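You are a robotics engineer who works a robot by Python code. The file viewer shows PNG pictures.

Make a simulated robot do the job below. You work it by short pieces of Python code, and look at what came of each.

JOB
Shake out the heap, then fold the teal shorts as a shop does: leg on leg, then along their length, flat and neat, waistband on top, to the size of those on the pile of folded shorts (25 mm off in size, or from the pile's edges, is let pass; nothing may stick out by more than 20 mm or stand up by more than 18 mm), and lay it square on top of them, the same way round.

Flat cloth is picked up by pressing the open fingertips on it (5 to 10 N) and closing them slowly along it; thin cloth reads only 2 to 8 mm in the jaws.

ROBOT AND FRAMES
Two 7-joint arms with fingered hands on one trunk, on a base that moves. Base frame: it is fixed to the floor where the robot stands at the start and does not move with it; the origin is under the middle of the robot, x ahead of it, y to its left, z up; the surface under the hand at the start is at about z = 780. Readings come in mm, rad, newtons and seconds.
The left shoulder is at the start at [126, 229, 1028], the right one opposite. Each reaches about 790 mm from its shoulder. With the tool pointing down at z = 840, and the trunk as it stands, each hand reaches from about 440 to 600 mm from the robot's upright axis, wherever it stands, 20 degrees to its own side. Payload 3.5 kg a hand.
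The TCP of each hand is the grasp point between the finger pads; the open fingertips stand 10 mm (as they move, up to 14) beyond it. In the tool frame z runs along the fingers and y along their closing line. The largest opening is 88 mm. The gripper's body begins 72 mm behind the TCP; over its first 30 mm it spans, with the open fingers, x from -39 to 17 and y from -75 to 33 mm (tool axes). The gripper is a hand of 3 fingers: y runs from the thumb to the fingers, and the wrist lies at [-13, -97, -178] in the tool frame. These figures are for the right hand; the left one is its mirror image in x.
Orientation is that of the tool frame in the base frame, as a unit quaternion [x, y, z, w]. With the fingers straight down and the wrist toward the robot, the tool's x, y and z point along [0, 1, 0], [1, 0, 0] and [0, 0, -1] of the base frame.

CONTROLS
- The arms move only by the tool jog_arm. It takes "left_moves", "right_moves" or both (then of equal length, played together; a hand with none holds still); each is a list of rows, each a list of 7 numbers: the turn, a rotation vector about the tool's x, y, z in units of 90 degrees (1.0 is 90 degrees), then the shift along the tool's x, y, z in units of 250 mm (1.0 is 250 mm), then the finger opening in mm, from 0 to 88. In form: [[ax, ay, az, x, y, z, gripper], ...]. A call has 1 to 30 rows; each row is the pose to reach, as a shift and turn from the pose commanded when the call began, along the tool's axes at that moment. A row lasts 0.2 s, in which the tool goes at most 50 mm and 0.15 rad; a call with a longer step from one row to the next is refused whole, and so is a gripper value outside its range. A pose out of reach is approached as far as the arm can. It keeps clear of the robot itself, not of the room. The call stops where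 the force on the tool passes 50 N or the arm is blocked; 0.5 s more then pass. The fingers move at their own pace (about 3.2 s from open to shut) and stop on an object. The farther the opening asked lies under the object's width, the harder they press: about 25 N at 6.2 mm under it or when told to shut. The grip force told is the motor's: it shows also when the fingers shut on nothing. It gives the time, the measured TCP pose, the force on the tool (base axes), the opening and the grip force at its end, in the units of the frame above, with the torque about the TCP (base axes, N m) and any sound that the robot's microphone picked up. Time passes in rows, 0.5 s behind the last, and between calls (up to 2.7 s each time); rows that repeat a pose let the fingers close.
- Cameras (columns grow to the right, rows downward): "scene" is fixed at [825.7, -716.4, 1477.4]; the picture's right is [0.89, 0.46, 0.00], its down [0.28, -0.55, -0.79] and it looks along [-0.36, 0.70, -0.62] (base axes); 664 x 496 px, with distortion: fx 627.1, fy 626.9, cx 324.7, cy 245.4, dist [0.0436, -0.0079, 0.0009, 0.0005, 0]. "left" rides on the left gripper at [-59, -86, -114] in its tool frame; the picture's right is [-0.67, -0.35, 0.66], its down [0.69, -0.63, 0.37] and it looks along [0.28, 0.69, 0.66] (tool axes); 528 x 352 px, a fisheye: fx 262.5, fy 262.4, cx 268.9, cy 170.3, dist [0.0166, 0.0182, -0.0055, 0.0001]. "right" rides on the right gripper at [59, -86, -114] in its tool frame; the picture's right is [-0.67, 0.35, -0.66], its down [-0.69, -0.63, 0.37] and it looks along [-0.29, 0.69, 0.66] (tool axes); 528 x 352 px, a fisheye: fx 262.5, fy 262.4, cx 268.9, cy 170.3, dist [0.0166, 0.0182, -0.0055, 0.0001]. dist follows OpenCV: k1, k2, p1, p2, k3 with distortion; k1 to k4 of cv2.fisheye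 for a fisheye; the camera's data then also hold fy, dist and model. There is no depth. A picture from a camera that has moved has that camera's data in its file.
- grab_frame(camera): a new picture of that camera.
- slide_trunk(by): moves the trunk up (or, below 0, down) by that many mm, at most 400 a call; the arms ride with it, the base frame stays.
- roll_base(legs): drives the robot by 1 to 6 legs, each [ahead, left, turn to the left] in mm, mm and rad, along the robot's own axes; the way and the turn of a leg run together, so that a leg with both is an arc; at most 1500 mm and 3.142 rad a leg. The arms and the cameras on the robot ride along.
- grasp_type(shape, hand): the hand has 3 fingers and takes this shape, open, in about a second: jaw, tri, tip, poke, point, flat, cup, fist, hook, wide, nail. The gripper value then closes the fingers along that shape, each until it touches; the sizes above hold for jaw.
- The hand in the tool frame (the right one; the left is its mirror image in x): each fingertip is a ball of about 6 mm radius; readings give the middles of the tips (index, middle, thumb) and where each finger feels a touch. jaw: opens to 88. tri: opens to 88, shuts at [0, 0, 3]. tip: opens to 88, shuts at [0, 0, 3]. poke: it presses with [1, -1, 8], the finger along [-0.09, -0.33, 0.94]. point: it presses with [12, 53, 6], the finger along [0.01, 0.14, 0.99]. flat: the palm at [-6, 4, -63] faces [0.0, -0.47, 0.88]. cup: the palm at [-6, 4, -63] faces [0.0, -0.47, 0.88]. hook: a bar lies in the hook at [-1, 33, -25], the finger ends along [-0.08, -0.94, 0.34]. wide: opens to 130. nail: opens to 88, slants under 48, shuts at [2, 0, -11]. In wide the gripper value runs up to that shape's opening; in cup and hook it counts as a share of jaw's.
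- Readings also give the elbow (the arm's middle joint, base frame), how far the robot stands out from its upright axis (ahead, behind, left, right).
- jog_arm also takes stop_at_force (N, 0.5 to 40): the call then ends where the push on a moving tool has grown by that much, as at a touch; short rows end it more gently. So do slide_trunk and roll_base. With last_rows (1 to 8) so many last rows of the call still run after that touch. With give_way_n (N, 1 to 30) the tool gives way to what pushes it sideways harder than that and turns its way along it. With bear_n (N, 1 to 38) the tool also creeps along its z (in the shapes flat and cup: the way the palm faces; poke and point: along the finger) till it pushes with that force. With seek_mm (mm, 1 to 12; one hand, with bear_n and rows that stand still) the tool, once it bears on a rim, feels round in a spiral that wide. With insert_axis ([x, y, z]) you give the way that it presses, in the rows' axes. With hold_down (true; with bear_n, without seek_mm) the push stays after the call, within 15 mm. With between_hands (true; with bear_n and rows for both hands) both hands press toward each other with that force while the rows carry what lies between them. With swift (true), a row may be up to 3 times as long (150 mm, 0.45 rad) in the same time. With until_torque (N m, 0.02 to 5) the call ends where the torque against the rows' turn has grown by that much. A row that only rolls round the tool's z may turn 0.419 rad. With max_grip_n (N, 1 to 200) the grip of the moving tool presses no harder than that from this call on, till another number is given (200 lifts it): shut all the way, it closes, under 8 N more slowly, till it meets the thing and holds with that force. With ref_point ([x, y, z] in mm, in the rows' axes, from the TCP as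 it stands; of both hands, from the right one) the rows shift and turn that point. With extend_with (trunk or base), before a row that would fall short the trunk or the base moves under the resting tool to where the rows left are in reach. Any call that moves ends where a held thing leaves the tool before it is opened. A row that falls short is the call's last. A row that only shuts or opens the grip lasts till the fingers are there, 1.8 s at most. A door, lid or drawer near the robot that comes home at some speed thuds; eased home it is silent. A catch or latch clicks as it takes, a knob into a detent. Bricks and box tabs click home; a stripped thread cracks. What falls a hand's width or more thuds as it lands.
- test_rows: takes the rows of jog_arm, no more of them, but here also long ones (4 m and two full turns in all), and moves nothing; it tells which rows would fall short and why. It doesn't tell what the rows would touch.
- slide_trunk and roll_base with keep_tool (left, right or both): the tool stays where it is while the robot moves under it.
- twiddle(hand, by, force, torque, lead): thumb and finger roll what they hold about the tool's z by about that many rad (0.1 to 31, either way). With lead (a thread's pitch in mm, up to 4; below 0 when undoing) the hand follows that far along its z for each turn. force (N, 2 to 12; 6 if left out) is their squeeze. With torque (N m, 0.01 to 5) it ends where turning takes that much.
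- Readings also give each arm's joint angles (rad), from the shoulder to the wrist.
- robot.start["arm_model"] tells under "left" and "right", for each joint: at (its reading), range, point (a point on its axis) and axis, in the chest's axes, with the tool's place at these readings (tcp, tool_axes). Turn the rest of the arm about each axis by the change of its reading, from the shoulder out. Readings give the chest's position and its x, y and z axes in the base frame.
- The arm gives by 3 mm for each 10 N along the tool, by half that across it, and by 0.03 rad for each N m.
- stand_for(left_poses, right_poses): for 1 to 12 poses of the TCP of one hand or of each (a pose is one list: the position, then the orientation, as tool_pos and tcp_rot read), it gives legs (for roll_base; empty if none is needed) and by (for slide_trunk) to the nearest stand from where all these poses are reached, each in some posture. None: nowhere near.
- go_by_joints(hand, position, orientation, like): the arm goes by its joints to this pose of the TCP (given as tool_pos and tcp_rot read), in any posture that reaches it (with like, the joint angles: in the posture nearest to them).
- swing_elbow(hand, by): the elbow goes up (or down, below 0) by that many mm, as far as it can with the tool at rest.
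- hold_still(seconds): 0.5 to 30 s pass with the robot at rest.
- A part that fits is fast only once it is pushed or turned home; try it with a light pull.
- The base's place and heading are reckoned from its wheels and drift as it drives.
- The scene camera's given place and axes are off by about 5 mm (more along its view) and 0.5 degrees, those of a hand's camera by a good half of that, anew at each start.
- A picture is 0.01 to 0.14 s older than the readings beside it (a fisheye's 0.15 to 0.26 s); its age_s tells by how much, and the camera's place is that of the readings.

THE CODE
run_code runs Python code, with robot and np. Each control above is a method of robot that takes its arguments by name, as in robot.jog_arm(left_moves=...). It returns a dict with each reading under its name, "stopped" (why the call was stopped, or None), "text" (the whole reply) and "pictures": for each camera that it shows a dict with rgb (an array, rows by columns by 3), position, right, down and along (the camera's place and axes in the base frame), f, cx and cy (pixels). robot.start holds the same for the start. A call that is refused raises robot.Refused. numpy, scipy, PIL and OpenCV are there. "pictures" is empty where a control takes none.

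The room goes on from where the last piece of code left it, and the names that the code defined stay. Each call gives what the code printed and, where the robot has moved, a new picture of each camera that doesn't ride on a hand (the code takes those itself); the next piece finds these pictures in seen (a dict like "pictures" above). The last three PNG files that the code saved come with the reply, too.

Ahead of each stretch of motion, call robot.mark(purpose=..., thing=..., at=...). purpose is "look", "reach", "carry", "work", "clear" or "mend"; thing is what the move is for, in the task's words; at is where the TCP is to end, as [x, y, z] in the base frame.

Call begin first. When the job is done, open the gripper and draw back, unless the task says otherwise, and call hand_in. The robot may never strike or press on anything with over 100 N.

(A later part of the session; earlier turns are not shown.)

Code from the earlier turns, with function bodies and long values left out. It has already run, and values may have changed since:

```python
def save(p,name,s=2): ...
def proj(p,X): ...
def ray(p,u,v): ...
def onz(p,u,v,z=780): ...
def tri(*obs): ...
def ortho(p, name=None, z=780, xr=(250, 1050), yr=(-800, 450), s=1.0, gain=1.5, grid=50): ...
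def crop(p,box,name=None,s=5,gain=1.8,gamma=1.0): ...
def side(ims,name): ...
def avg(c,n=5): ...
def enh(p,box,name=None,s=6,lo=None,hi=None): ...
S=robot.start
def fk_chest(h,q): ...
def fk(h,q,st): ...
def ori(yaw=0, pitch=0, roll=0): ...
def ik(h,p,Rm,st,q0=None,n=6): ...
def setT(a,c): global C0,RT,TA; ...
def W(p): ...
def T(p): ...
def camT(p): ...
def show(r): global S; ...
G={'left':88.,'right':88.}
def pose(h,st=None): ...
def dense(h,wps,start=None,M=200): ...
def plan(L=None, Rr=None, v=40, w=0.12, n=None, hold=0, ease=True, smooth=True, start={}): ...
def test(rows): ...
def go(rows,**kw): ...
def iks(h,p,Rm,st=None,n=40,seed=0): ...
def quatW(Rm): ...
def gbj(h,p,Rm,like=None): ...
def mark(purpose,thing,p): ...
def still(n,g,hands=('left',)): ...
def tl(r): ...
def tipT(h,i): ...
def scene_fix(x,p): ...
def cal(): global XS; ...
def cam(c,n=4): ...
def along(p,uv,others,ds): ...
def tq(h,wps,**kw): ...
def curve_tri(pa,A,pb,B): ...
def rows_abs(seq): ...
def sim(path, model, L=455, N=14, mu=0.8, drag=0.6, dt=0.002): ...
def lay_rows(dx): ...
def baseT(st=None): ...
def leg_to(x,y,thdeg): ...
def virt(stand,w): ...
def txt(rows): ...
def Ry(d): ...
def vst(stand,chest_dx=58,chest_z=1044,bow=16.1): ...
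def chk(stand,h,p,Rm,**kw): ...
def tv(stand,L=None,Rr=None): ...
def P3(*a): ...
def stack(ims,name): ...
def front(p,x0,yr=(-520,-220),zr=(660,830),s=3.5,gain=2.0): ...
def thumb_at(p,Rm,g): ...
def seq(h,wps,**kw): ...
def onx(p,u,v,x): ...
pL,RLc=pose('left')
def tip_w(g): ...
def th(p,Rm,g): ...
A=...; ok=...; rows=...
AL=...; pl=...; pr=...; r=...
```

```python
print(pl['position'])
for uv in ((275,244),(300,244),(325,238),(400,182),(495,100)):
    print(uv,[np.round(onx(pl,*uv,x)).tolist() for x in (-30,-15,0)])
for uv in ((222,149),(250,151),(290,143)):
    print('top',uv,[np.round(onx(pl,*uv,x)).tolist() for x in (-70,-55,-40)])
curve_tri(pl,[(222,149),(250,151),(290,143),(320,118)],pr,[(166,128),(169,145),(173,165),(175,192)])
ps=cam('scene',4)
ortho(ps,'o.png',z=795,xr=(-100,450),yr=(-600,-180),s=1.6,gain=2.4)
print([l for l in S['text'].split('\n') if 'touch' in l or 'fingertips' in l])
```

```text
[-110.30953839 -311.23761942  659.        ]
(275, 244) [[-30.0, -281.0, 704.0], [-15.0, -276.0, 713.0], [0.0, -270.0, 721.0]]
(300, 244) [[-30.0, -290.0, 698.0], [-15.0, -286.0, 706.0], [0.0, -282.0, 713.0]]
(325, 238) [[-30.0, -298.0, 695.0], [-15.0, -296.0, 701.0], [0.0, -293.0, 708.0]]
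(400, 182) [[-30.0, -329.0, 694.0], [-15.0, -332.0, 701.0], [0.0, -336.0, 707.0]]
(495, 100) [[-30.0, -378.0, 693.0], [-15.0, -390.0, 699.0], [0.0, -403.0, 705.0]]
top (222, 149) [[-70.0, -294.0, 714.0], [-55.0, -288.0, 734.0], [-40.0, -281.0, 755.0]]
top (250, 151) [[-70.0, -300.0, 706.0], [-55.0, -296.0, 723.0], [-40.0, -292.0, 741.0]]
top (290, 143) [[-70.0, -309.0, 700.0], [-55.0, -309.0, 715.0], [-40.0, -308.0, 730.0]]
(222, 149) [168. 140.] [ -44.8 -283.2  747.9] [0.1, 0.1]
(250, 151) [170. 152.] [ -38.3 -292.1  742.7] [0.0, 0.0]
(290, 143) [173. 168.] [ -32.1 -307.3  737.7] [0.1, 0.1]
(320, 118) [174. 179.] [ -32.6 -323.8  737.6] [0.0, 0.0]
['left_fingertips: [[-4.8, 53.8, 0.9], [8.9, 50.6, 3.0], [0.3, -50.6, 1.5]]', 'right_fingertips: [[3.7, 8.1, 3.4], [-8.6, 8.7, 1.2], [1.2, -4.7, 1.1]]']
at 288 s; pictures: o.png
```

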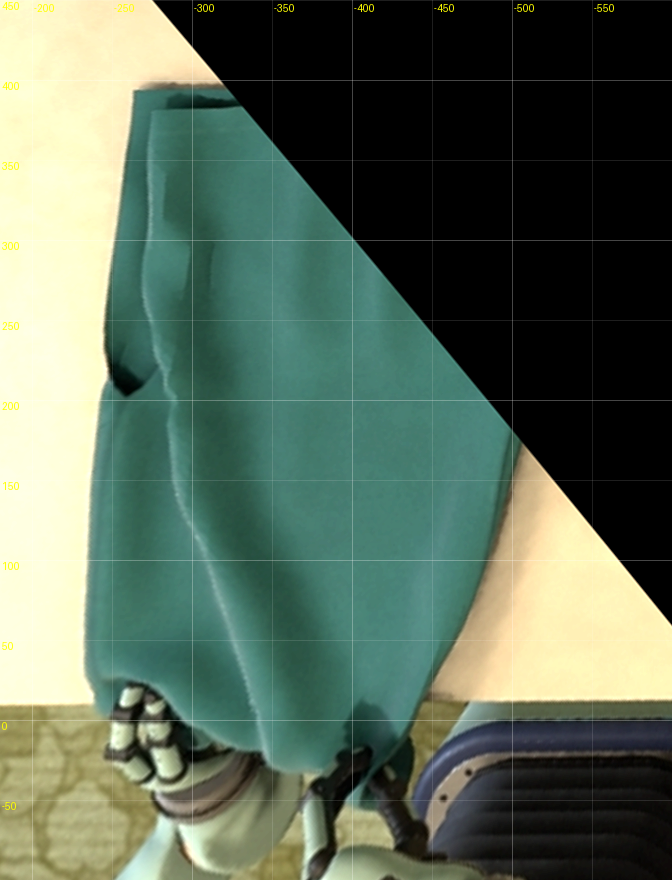

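```python
mark('work','teal shorts: scoop up the waistband at the centre fold',[-46,-272,790])
A=AL
wp=[th((12,-273,697),A,84),th((6,-273,703),A,78),th((-2,-273,709),A,72),th((-10,-272,716),A,68),th((-18,-272,724),A,64),th((-26,-272,733),A,60)]
rows=rows_abs({'left':wp}); t=test(rows)['text']
if 'short' not in t:
    r=go(rows)
    print(tipT('left',2),tipT('left',0))
    pl=cam('left',4); pr=cam('right',4)
    side([enh(pr,(100,40,300,280),s=3.6,lo=0,hi=120),enh(pl,(150,60,528,352),s=2.9,lo=0,hi=70)],'l.png')
```

```text
6 rows: every row is in reach
left fingertips at the last pose, as now bent (base frame): [[455.0, -125.0, 821.0], [462.0, -113.0, 817.0], [453.0, -119.0, 716.0]]
t 289.9 stopped None base [-143.2, -71.1, -0.21] trunk [-129.0, 325.0] chest [-559. -354. 1043.] [ 0.94 -0.2  -0.28]
left [ -25.2 -271.2  768.3] F [1.1, -5.0, 1.9] open 64.8 grip 0.0 q [ 0.5   0.29 -0.63  1.42 -1.96 -1.04  2.74] elb [-426.  -56.  750.]
right [ -29.9 -415.8  802.1] F [-1.0, 0.7, 0.0] open 7.6 grip 11.0 q [ 1.    0.92 -0.78  1.74  1.68 -0.58 -0.29] elb [-306. -777.  908.]
[ -24.98204007 -271.13875923  724.94468622] [ -20.97169465 -277.04040143  804.89965948]
at 290 s; pictures: scene, l.png
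```

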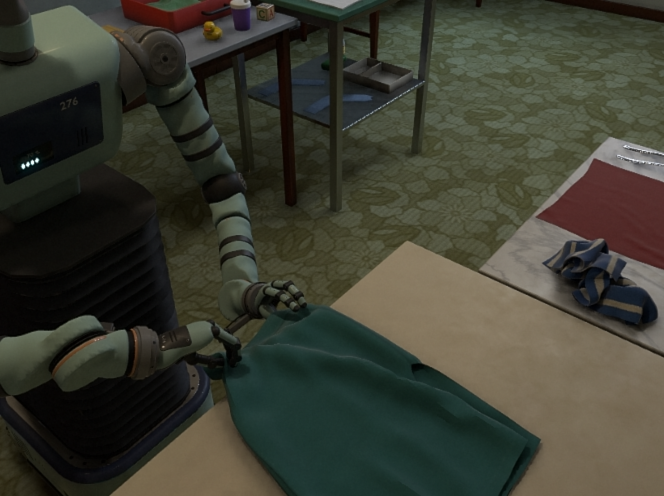

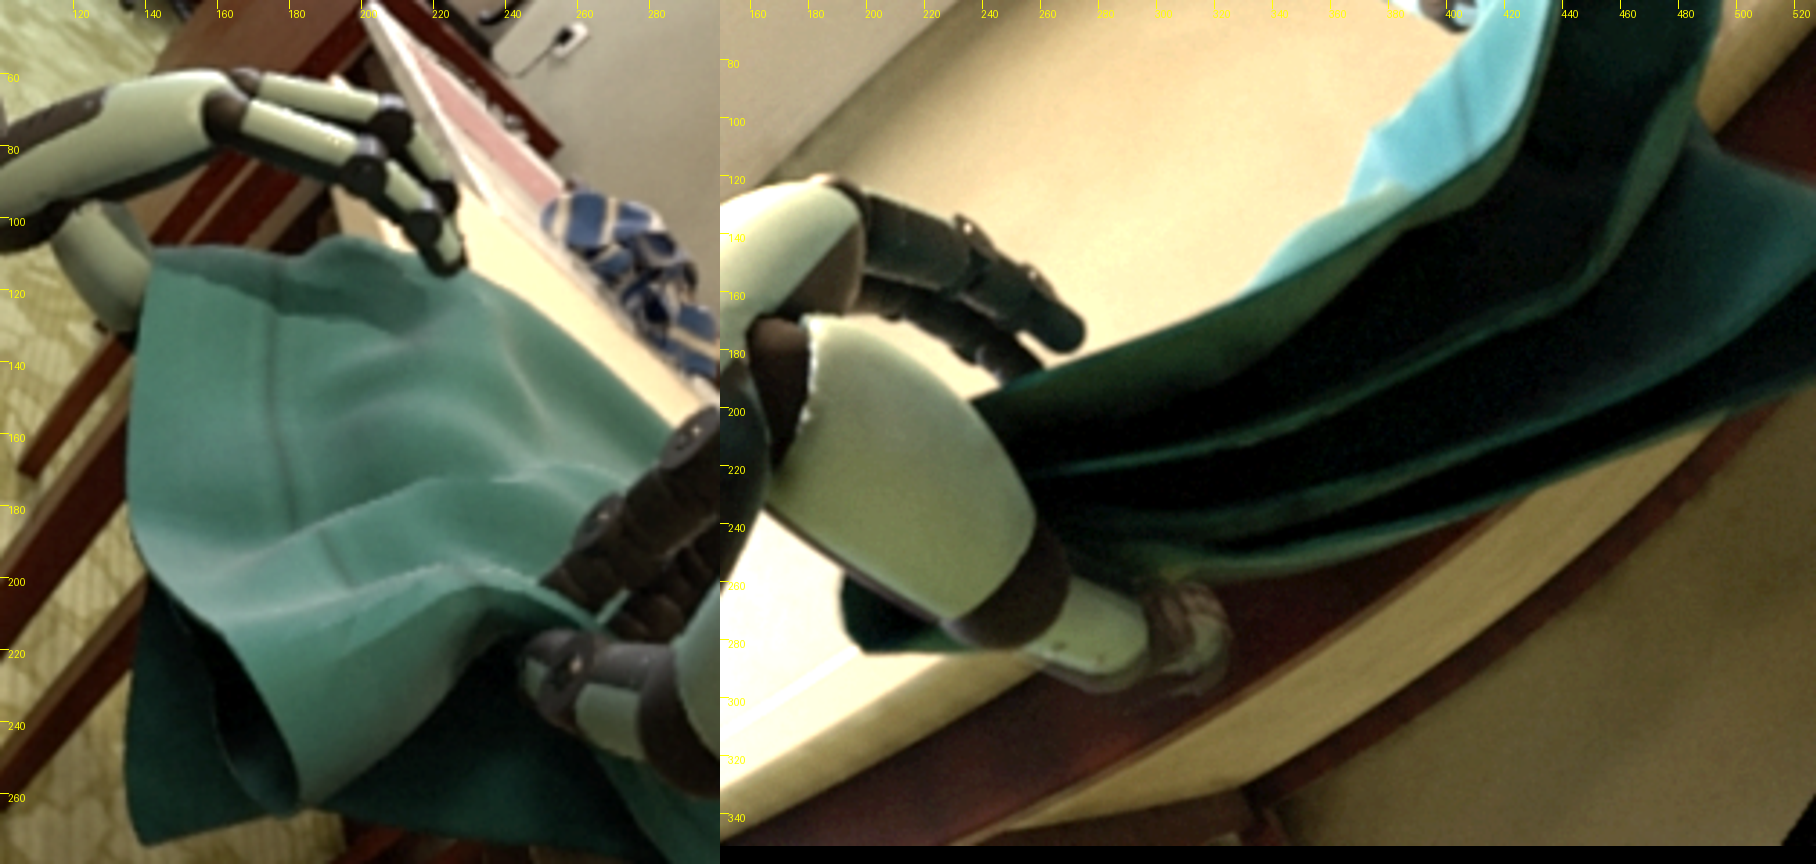

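```python
ps=cam('scene',4); pl=cam('left',6); pr=cam('right',6)
print(robot.hold_still.__doc__)
ortho(ps,'o.png',z=795,xr=(-130,450),yr=(-600,-180),s=1.5,gain=2.4)
enh(pl,(150,40,528,352),'l.png',s=3,lo=0,hi=50)
enh(pr,(80,40,330,320),'r.png',s=3.4,lo=0,hi=100)
print('fold corner',tri((pr,141,110),(pl,192,268)))
```

```text
None
fold corner (array([ -74.9, -242.1,  740.1]), [0.2, 0.2])
at 290 s; pictures: o.png, l.png, r.png
```

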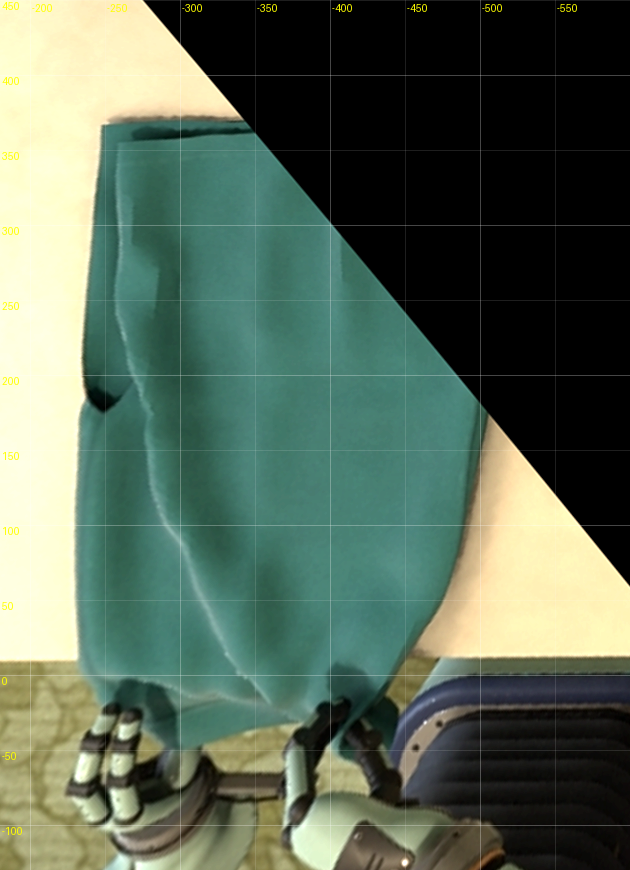

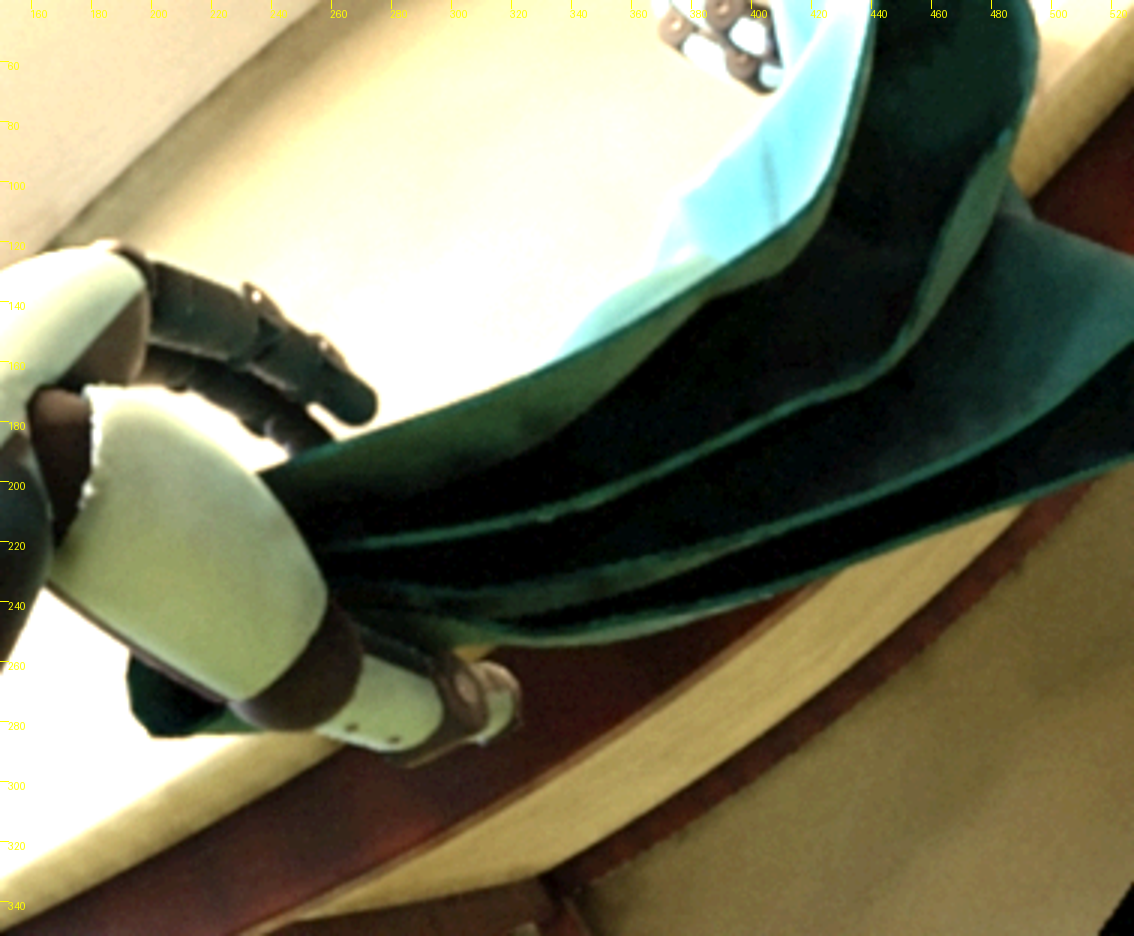

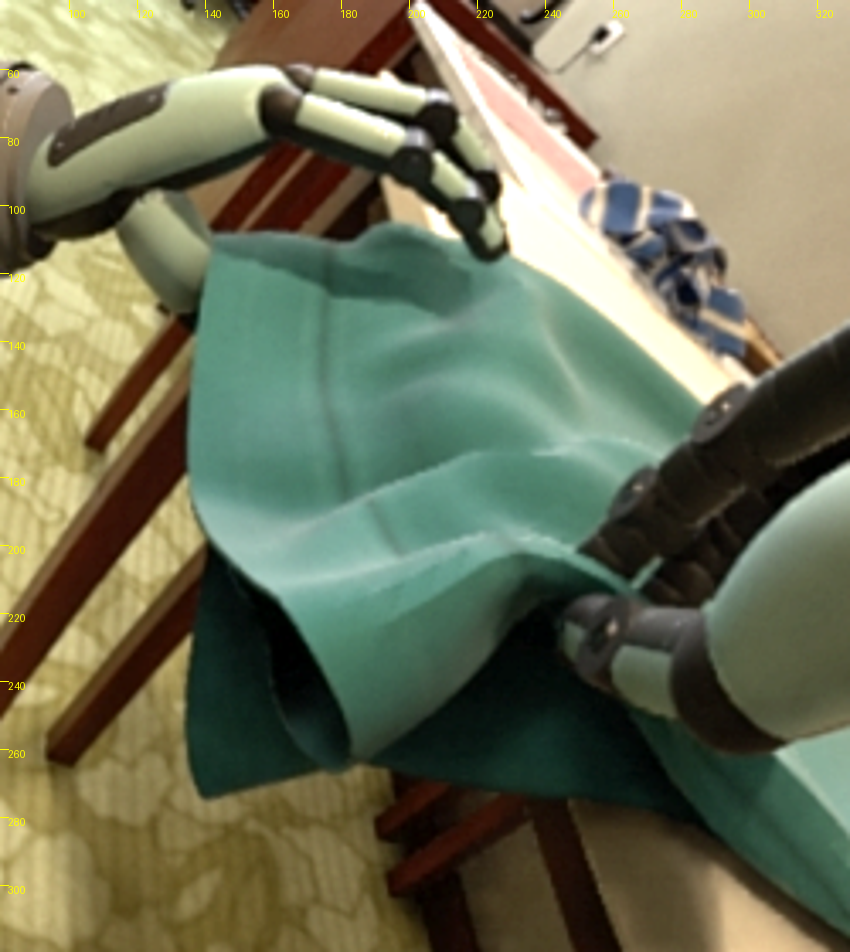

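```python
pR,RRc=pose('right')
pts=[((-34,742),88,56),((-43,751),86,51),((-52,759),83,46),((-61,767),80,41),((-69,774),76,36),((-75,779),72,31),((-79,783),68,26),((-81,785),65,21),((-82,786),63,16),((-82,787),62,11),((-82,788),62,5),((-82,788),62,0),((-82,788),62,0)]
wl=[th((x,-270,z),ori(-12,p_,0),g) for (x,z),p_,g in pts]
wr=[(pR+P3(-18,1,-3)*min(1,(i+1)/7),RRc,0) for i in range(len(pts))]
rows=rows_abs({'left':wl,'right':wr}); t=test(rows)['text']
if 'short' not in t:
    r=go(rows)
    print(S['left_fingertips'])
    ps=cam('scene',3); pl=cam('left',5); pr=cam('right',4)
    side([enh(pr,(80,30,330,320),s=3.0,lo=0,hi=110),enh(pl,(150,60,528,352),s=2.9,lo=0,hi=80)],'l.png')
    ortho(ps,'o.png',z=795,xr=(-150,450),yr=(-600,-180),s=1.5,gain=2.4)
```

```text
13 rows: every row is in reach
left fingertips at the last pose, as now bent (base frame): [[414.0, -119.0, 824.0], [420.0, -106.0, 824.0], [385.0, -100.0, 760.0]]
right fingertips at the last pose, as now bent (base frame): [[403.0, -244.0, 800.0], [413.0, -254.0, 799.0], [398.0, -256.0, 795.0]]
t 294.3 stopped None base [-143.1, -71.2, -0.21] trunk [-129.0, 325.0] chest [-559. -353. 1043.] [ 0.94 -0.2  -0.28]
left [ -81.4 -270.6  794.2] F [1.2, -3.9, 2.6] open 0.0 grip 25.0 q [ 0.21  0.21 -0.46  2.05 -0.99 -0.45  1.28] elb [-517.  -65.  734.]
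right [ -48.2 -414.   798. ] F [0.5, -1.0, 0.3] open 6.8 grip 11.1 q [ 0.96  0.94 -0.79  1.82  1.58 -0.55 -0.21] elb [-315. -784.  906.]
[[-5.2, -2.3, 2.4], [9.1, -0.7, 1.7], [1.0, 5.3, -0.9]]
at 297 s; pictures: scene, l.png, o.png
```

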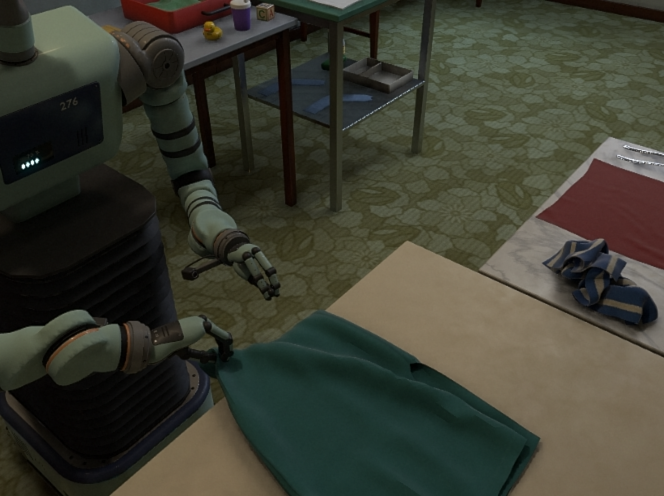

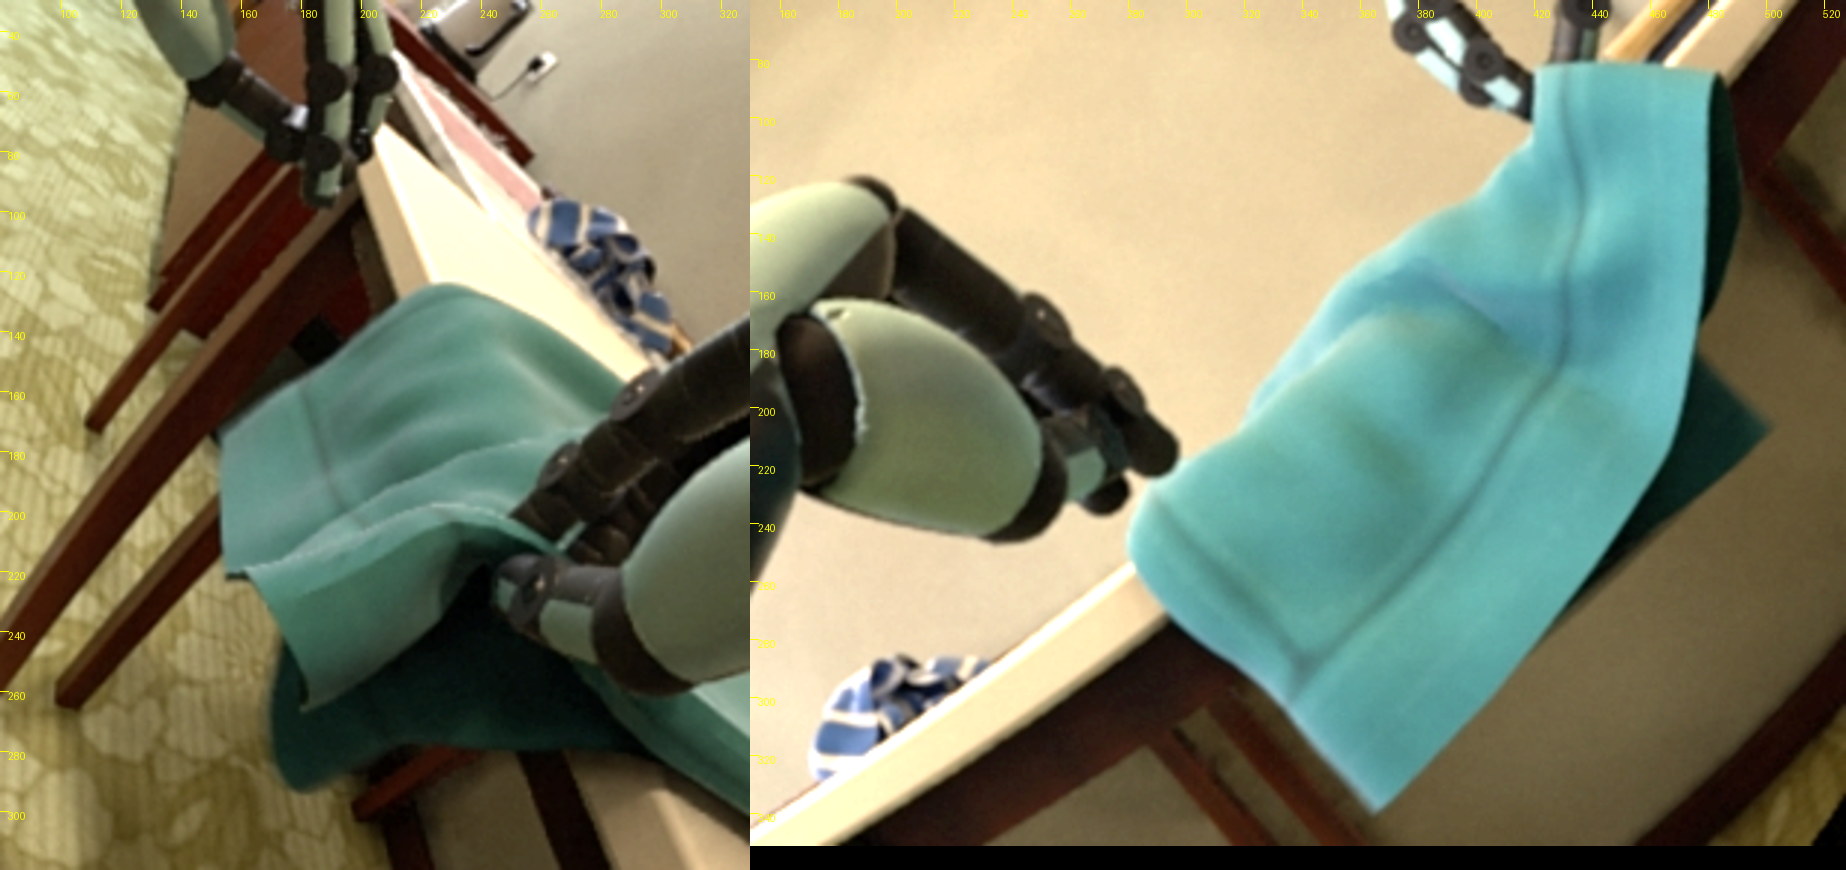

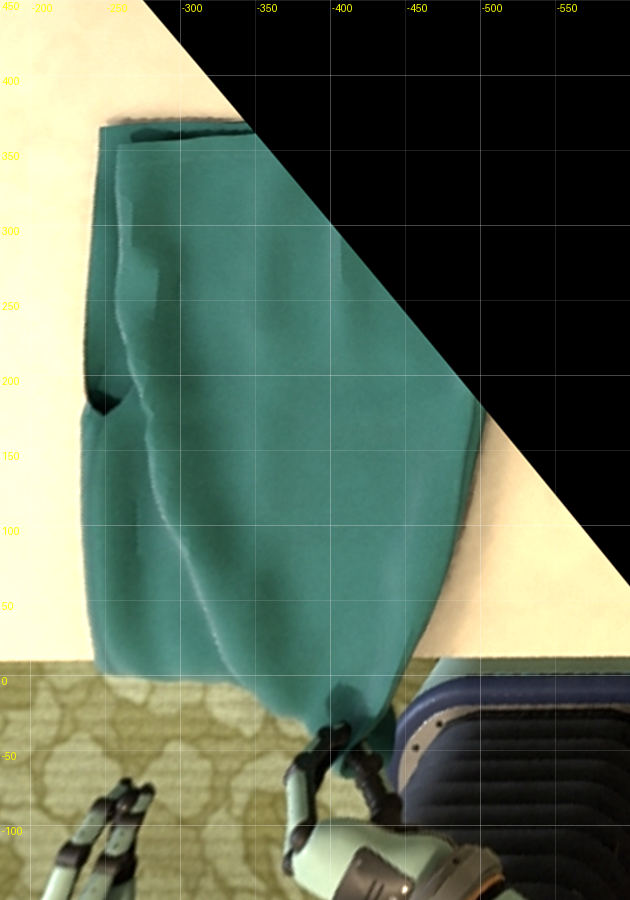

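```python
print('fold corner',tri((pl,366,339),(pr,153,173)))
print('seam/band',tri((pl,341,287),(pr,181,160)))
print('bottom corner',tri((pl,502,207),(pr,180,294)))
print('top corner',tri((pl,481,83),(pr,181,266)))
for uv in ((450,250),(480,226),(502,207)): print(uv,[np.round(onx(pl,*uv,x)).tolist() for x in (-20,-10,0)])
curve_tri(pl,[(366,339),(395,308),(420,280),(445,250),(466,215),(477,170),(479,120)],pr,[(153,173),(153,190),(154,210),(155,222),(162,220),(172,235),(181,266)])
stack([front(pl,-25,zr=(640,830),s=3)],'f.png')
print(pl['position'],S['left_joint angles'])
```

```text
fold corner (array([ -37.3, -254.7,  683.2]), [0.7, 0.7])
seam/band (array([ -27.2, -264.7,  725.7]), [2.3, 2.3])
bottom corner (array([ -20.1, -406.5,  681.2]), [1.9, 1.9])
top corner (array([ -79.2, -432.2,  764.5]), [3.6, 3.6])
(450, 250) [[-20.0, -348.0, 689.0], [-10.0, -350.0, 685.0], [0.0, -353.0, 681.0]]
(480, 226) [[-20.0, -381.0, 684.0], [-10.0, -385.0, 680.0], [0.0, -389.0, 676.0]]
(502, 207) [[-20.0, -408.0, 679.0], [-10.0, -413.0, 675.0], [0.0, -418.0, 671.0]]
(366, 339) [153. 173.] [ -37.3 -254.7  683.2] [0.7, 0.7]
(395, 308) [153. 182.] [ -45.7 -286.5  693.7] [0.1, 0.1]
(420, 280) [153. 194.] [ -50.6 -311.9  699.9] [0.1, 0.1]
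(445, 250) [154. 209.] [ -53.7 -337.6  704.5] [0.1, 0.1]
(466, 215) [175. 246.] [ -33.9 -372.   704.6] [0.0, 0.0]
(477, 170) [176. 250.] [ -51.9 -394.3  726.5] [0.1, 0.1]
(479, 120) [155. 217.] [ -89.1 -398.7  753.9] [0.0, 0.0]
[-231.57212811 -298.98427966  770.6       ] [0.206, 0.213, -0.461, 2.046, -0.986, -0.454, 1.279]
at 297 s; pictures: f.png
```

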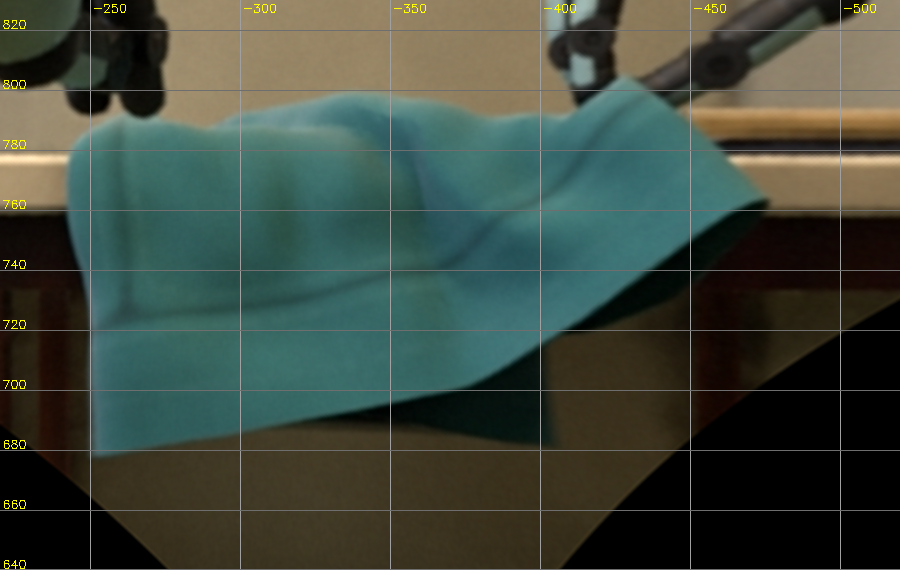

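```python
RP=ori(-60,0,14)
wpa=[(P3(-70,-272,835),ori(-22,45,2),30),(P3(-15,-292,850),ori(-45,16,10),70),(P3(32,-303,822),RP,84),(P3(32,-303,801),RP,84)]
print(test(plan(L=wpa+[(P3(32,-303,792),RP,84),(P3(104,-303,792),RP,84),(P3(90,-303,840),RP,84)],v=40))['text'][:200])
```

```text
17 rows: every row is in reach
left fingertips at the last pose, as now bent (base frame): [[555.0, -174.0, 836.0], [568.0, -171.0, 840.0], [562.0, -179.0, 841.0]]
every row is in reach
left fingertips at the last pose, as now bent (base frame): [[555.0, -174.0, 836.0], [568.0, -171.0, 840.0], [562.0, -179.0, 841.0]]
at 297 s; pictures: scene
```

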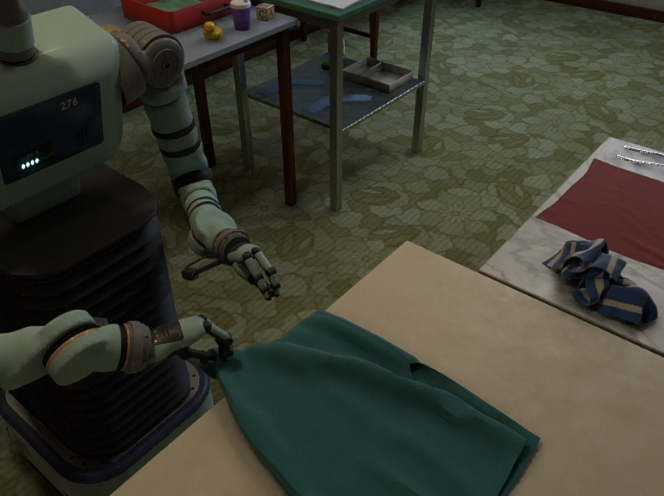

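```python
RP=ori(-66,0,14)
wpa=[(P3(-70,-272,835),ori(-22,45,2),30),(P3(-15,-292,852),ori(-48,16,10),70),(P3(30,-308,828),RP,86),(P3(30,-308,803),RP,86)]
t=test(plan(L=wpa+[(P3(30,-308,792),RP,86),(P3(104,-308,792),RP,86),(P3(90,-308,840),RP,86)],v=40))['text']
if 'short' not in t:
    mark('mend','teal shorts: slide them forward so the waistband sticks out level',[102,-308,793])
    r=go(plan(L=wpa,v=30,w=0.11,hold=1))
    F0=np.array(S['left_ft_force'])
    r=go(rows_abs({'left':[(P3(30,-308,z),RP,86) for z in (800,797,795,793,791,789)]}),stop_at_force=6)
    print(F0,[np.round(tipT('left',i),1) for i in range(3)],S['left_fingertips'])
    pl=cam('left',3); crop(pl,(0,0,528,352),'l.png',s=2,gain=1.8)
```

```text
18 rows: every row is in reach
left fingertips at the last pose, as now bent (base frame): [[554.0, -178.0, 836.0], [567.0, -176.0, 840.0], [560.0, -184.0, 841.0]]
t 300.7 stopped None base [-143.1, -71.1, -0.21] trunk [-129.0, 325.0] chest [-558. -353. 1043.] [ 0.94 -0.2  -0.28]
left [  29.8 -308.   801.8] F [0.6, -1.2, 2.0] open 86.8 grip 0.1 q [ 1.36  0.67 -0.9   1.44  1.48 -1.22  0.05] elb [-231.  -19.  951.]
right [ -48.2 -414.1  798. ] F [-0.5, 0.4, -1.7] open 6.8 grip 11.3 q [ 0.96  0.95 -0.79  1.82  1.58 -0.55 -0.21] elb [-315. -786.  906.]
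t 302.4 stopped None base [-143.1, -71.1, -0.21] trunk [-129.0, 325.0] chest [-559. -353. 1044.] [ 0.94 -0.2  -0.28]
left [  30.  -307.9  792.2] F [-1.2, 0.7, 5.0] open 83.2 grip 1.6 q [ 1.34  0.67 -0.9   1.43  1.46 -1.19  0.02] elb [-234.  -19.  944.]
right [ -48.2 -413.8  798.5] F [-0.3, -0.7, -0.8] open 6.8 grip 10.7 q [ 0.96  0.94 -0.79  1.82  1.58 -0.55 -0.21] elb [-314. -785.  906.]
[ 0.6 -1.2  2. ] [array([  45.2, -353.4,  788.3]), array([  58.4, -348.6,  791.4]), array([  10. , -261. ,  791.4])] [[-5.2, 47.8, 2.9], [9.2, 48.7, 3.4], [0.3, -50.9, 0.7]]
at 302 s; pictures: scene, l.png
```

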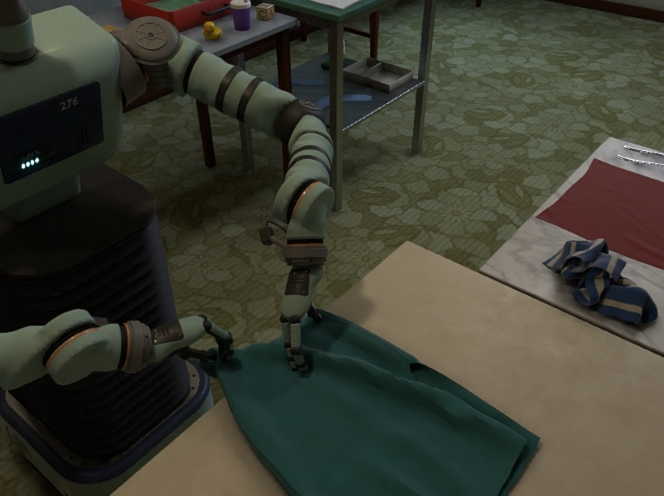

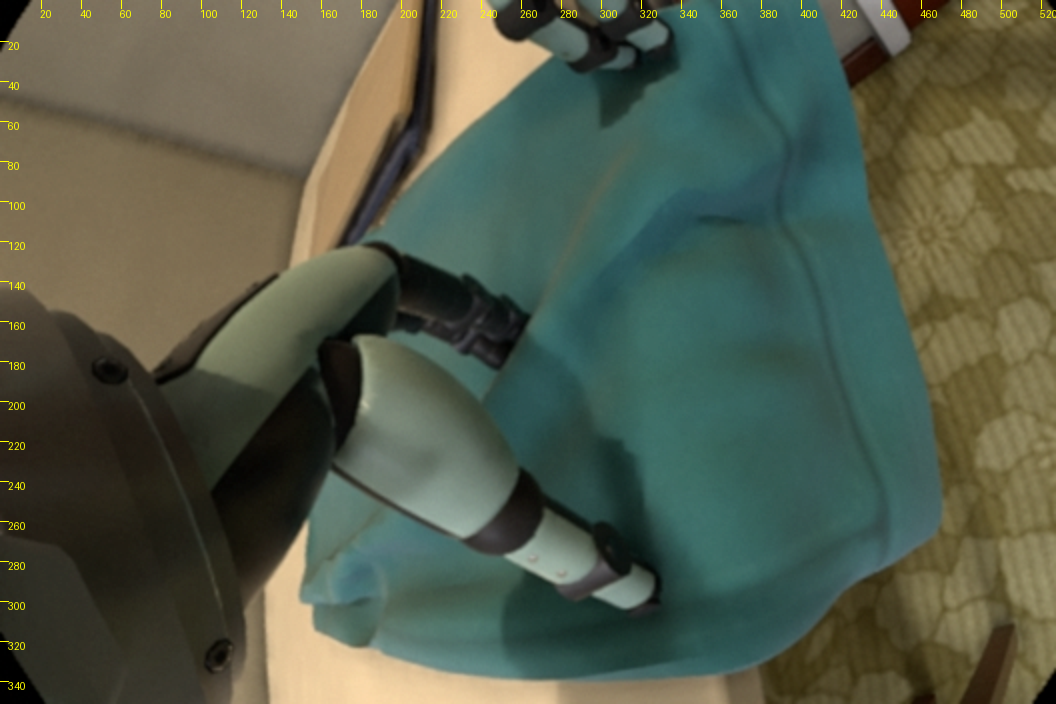

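```python
RP2=ori(-66,2,14); pR,RRc=pose('right')
L=[(P3(33,-308,789),RP2,86),(P3(66,-308,789),RP2,86)]
Rr=[(pR+P3(3,0,3),RRc,0),(pR+P3(36,0,7),RRc,0)]
r=go(plan(L=L,Rr=Rr,v=8))
ps=cam('scene',3); pl=cam('left',3); pr=cam('right',3)
side([crop(pl,(0,0,528,352),s=1.6,gain=1.8),crop(pr,(0,0,528,352),s=1.6,gain=1.8)],'h.png')
ortho(ps,'o.png',z=795,xr=(-150,480),yr=(-600,-180),s=1.5,gain=2.4)
```

```text
t 304.2 stopped None base [-143.1, -71.1, -0.21] trunk [-129.0, 325.0] chest [-561. -353. 1044.] [ 0.94 -0.2  -0.28]
left [  64.6 -309.   791.7] F [-5.5, 1.1, 10.9] open 79.9 grip 0.1 q [ 1.38  0.59 -0.87  1.22  1.51 -1.14 -0.15] elb [-225.  -42.  947.]
right [ -13.4 -413.4  806.3] F [-2.0, 0.6, -1.1] open 6.8 grip 11.0 q [ 1.03  0.88 -0.77  1.66  1.74 -0.61 -0.35] elb [-296. -766.  908.]
at 305 s; pictures: scene, h.png, o.png
```

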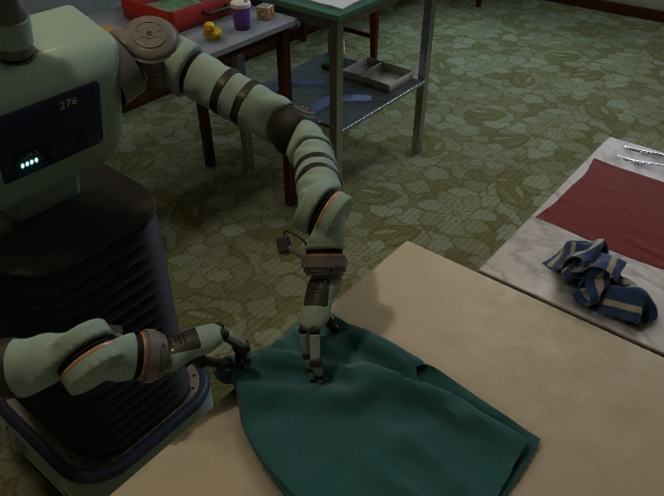

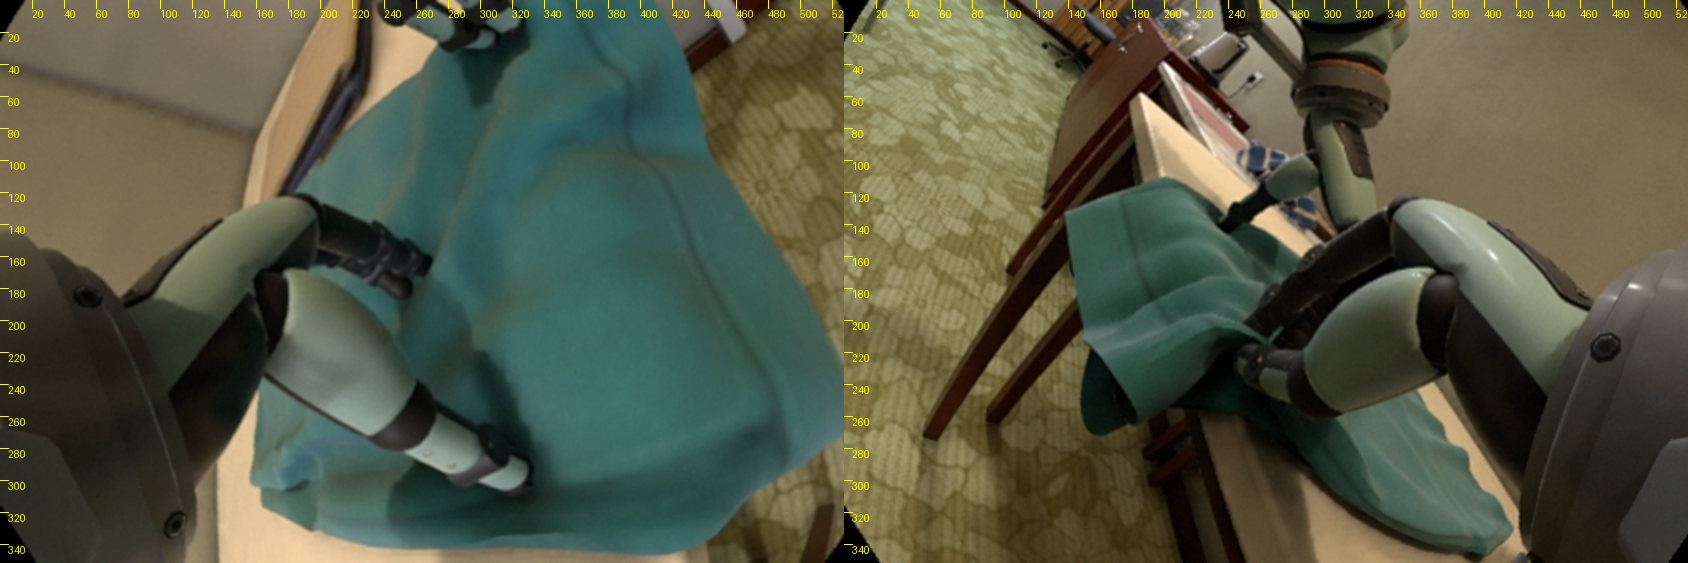

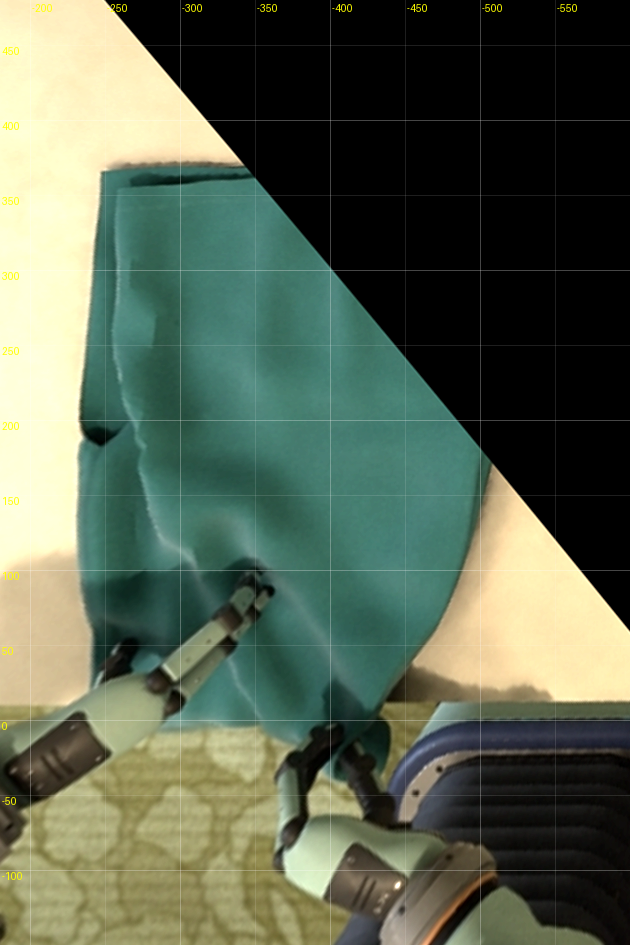

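```python
pR,RRc=pose('right')
L=[(P3(70,-308,790),RP2,86),(P3(104,-307,790),RP2,86)]
Rr=[(pR+P3(5,0,0),RRc,0),(pR+P3(38,1,-1),RRc,0)]
r=go(plan(L=L,Rr=Rr,v=8))
ps=cam('scene',3); pl=cam('left',3); pr=cam('right',3)
side([crop(pl,(0,0,528,352),s=1.6,gain=1.8),crop(pr,(0,0,528,352),s=1.6,gain=1.8)],'h.png')
ortho(ps,'o.png',z=795,xr=(-150,480),yr=(-600,-180),s=1.5,gain=2.4)
```

```text
t 307.9 stopped None base [-143.1, -71.1, -0.21] trunk [-129.0, 325.0] chest [-561. -353. 1044.] [ 0.94 -0.2  -0.28]
left [ 103.9 -307.3  791.5] F [-5.3, 2.6, 11.0] open 79.6 grip 0.9 q [ 1.45  0.48 -0.83  0.93  1.58 -1.12 -0.37] elb [-214.  -80.  958.]
right [  25.9 -412.5  804.2] F [-0.3, -0.7, -0.7] open 6.8 grip 11.5 q [ 1.09  0.78 -0.74  1.46  1.88 -0.69 -0.51] elb [-278. -740.  904.]
at 308 s; pictures: scene, h.png, o.png
```

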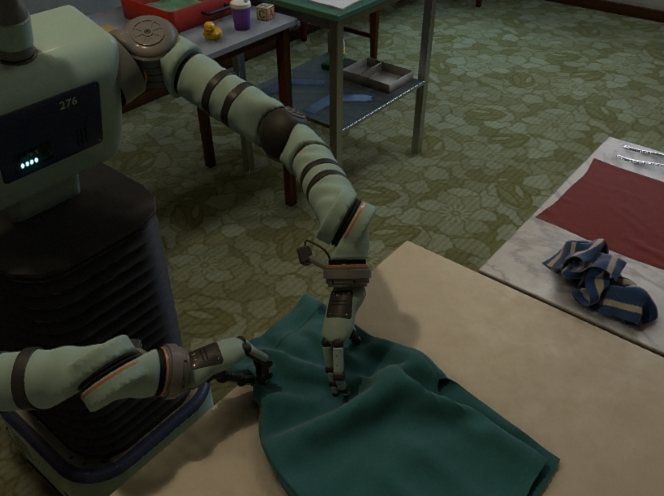

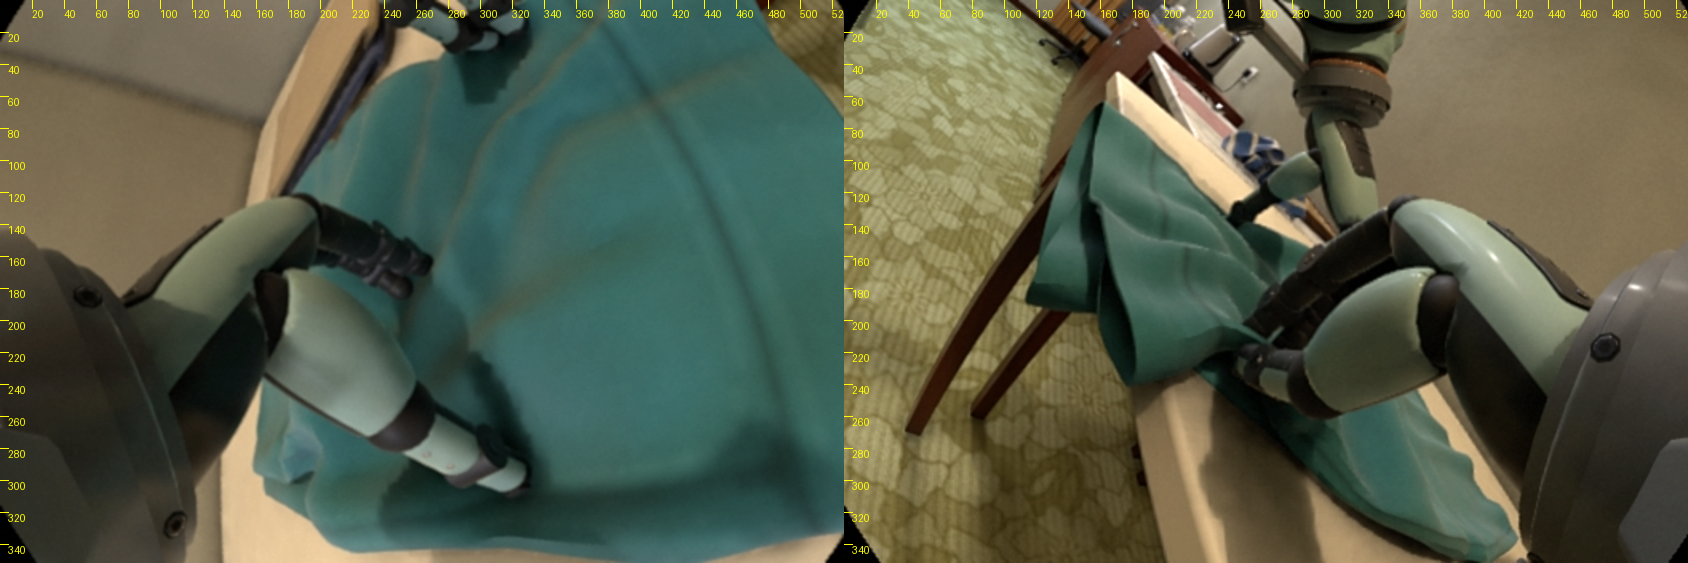

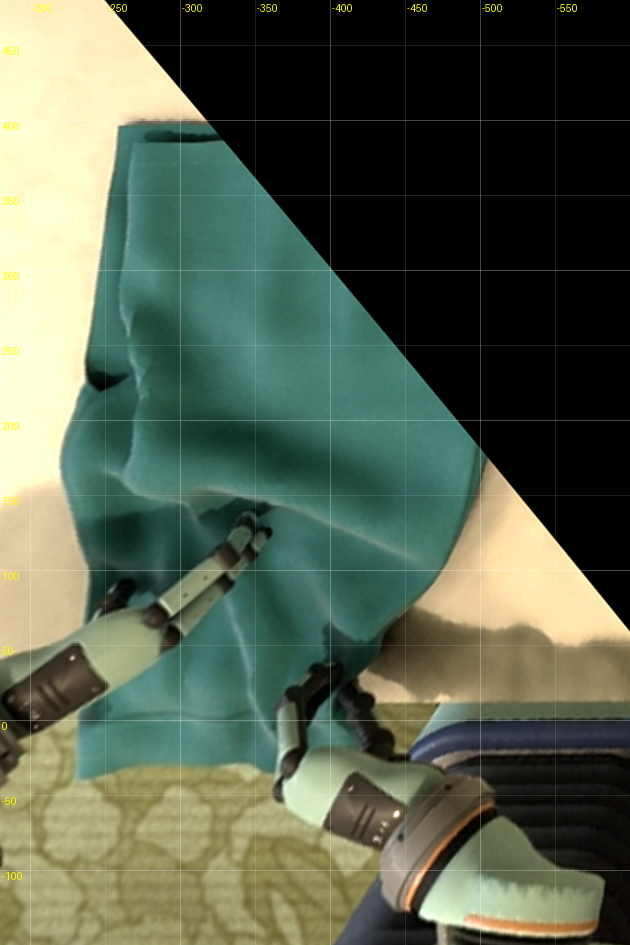

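```python
mark('reach','teal shorts waistband, at the centre fold',[-22,-262,788])
AL=ori(-15,62,0)
wp=[(P3(102,-307,812),RP2,86),(P3(70,-298,850),ori(-58,8,12),78),(P3(-30,-268,850),ori(-32,34,4),62),(P3(-88,-245,800),AL,56)]
rows=plan(L=wp,v=34,w=0.12)
t=test(rows)['text']
if 'short' not in t:
    r=go(rows)
ps=cam('scene',3); pl=cam('left',5); pr=cam('right',5)
side([enh(pr,(60,20,330,300),s=3.0,lo=0,hi=110),enh(pl,(230,20,528,320),s=2.8,lo=0,hi=110)],'l.png')
ortho(ps,'o.png',z=795,xr=(-150,480),yr=(-600,-180),s=1.5,gain=2.4)
```

```text
14 rows: every row is in reach
left fingertips at the last pose, as now bent (base frame): [[418.0, -96.0, 832.0], [425.0, -83.0, 831.0], [378.0, -69.0, 747.0]]
t 311.2 stopped None base [-143.1, -71.1, -0.21] trunk [-129.0, 325.0] chest [-559. -353. 1043.] [ 0.94 -0.2  -0.28]
left [ -87.5 -243.5  792.8] F [0.9, -3.7, 2.3] open 56.2 grip 0.1 q [ 0.12  0.18 -0.32  2.08 -0.67 -0.23  0.86] elb [-542.  -70.  734.]
right [  27.  -413.1  803.6] F [-0.5, 0.0, -0.3] open 6.8 grip 11.1 q [ 1.09  0.79 -0.74  1.46  1.88 -0.69 -0.51] elb [-278. -740.  904.]
at 311 s; pictures: scene, l.png, o.png
```

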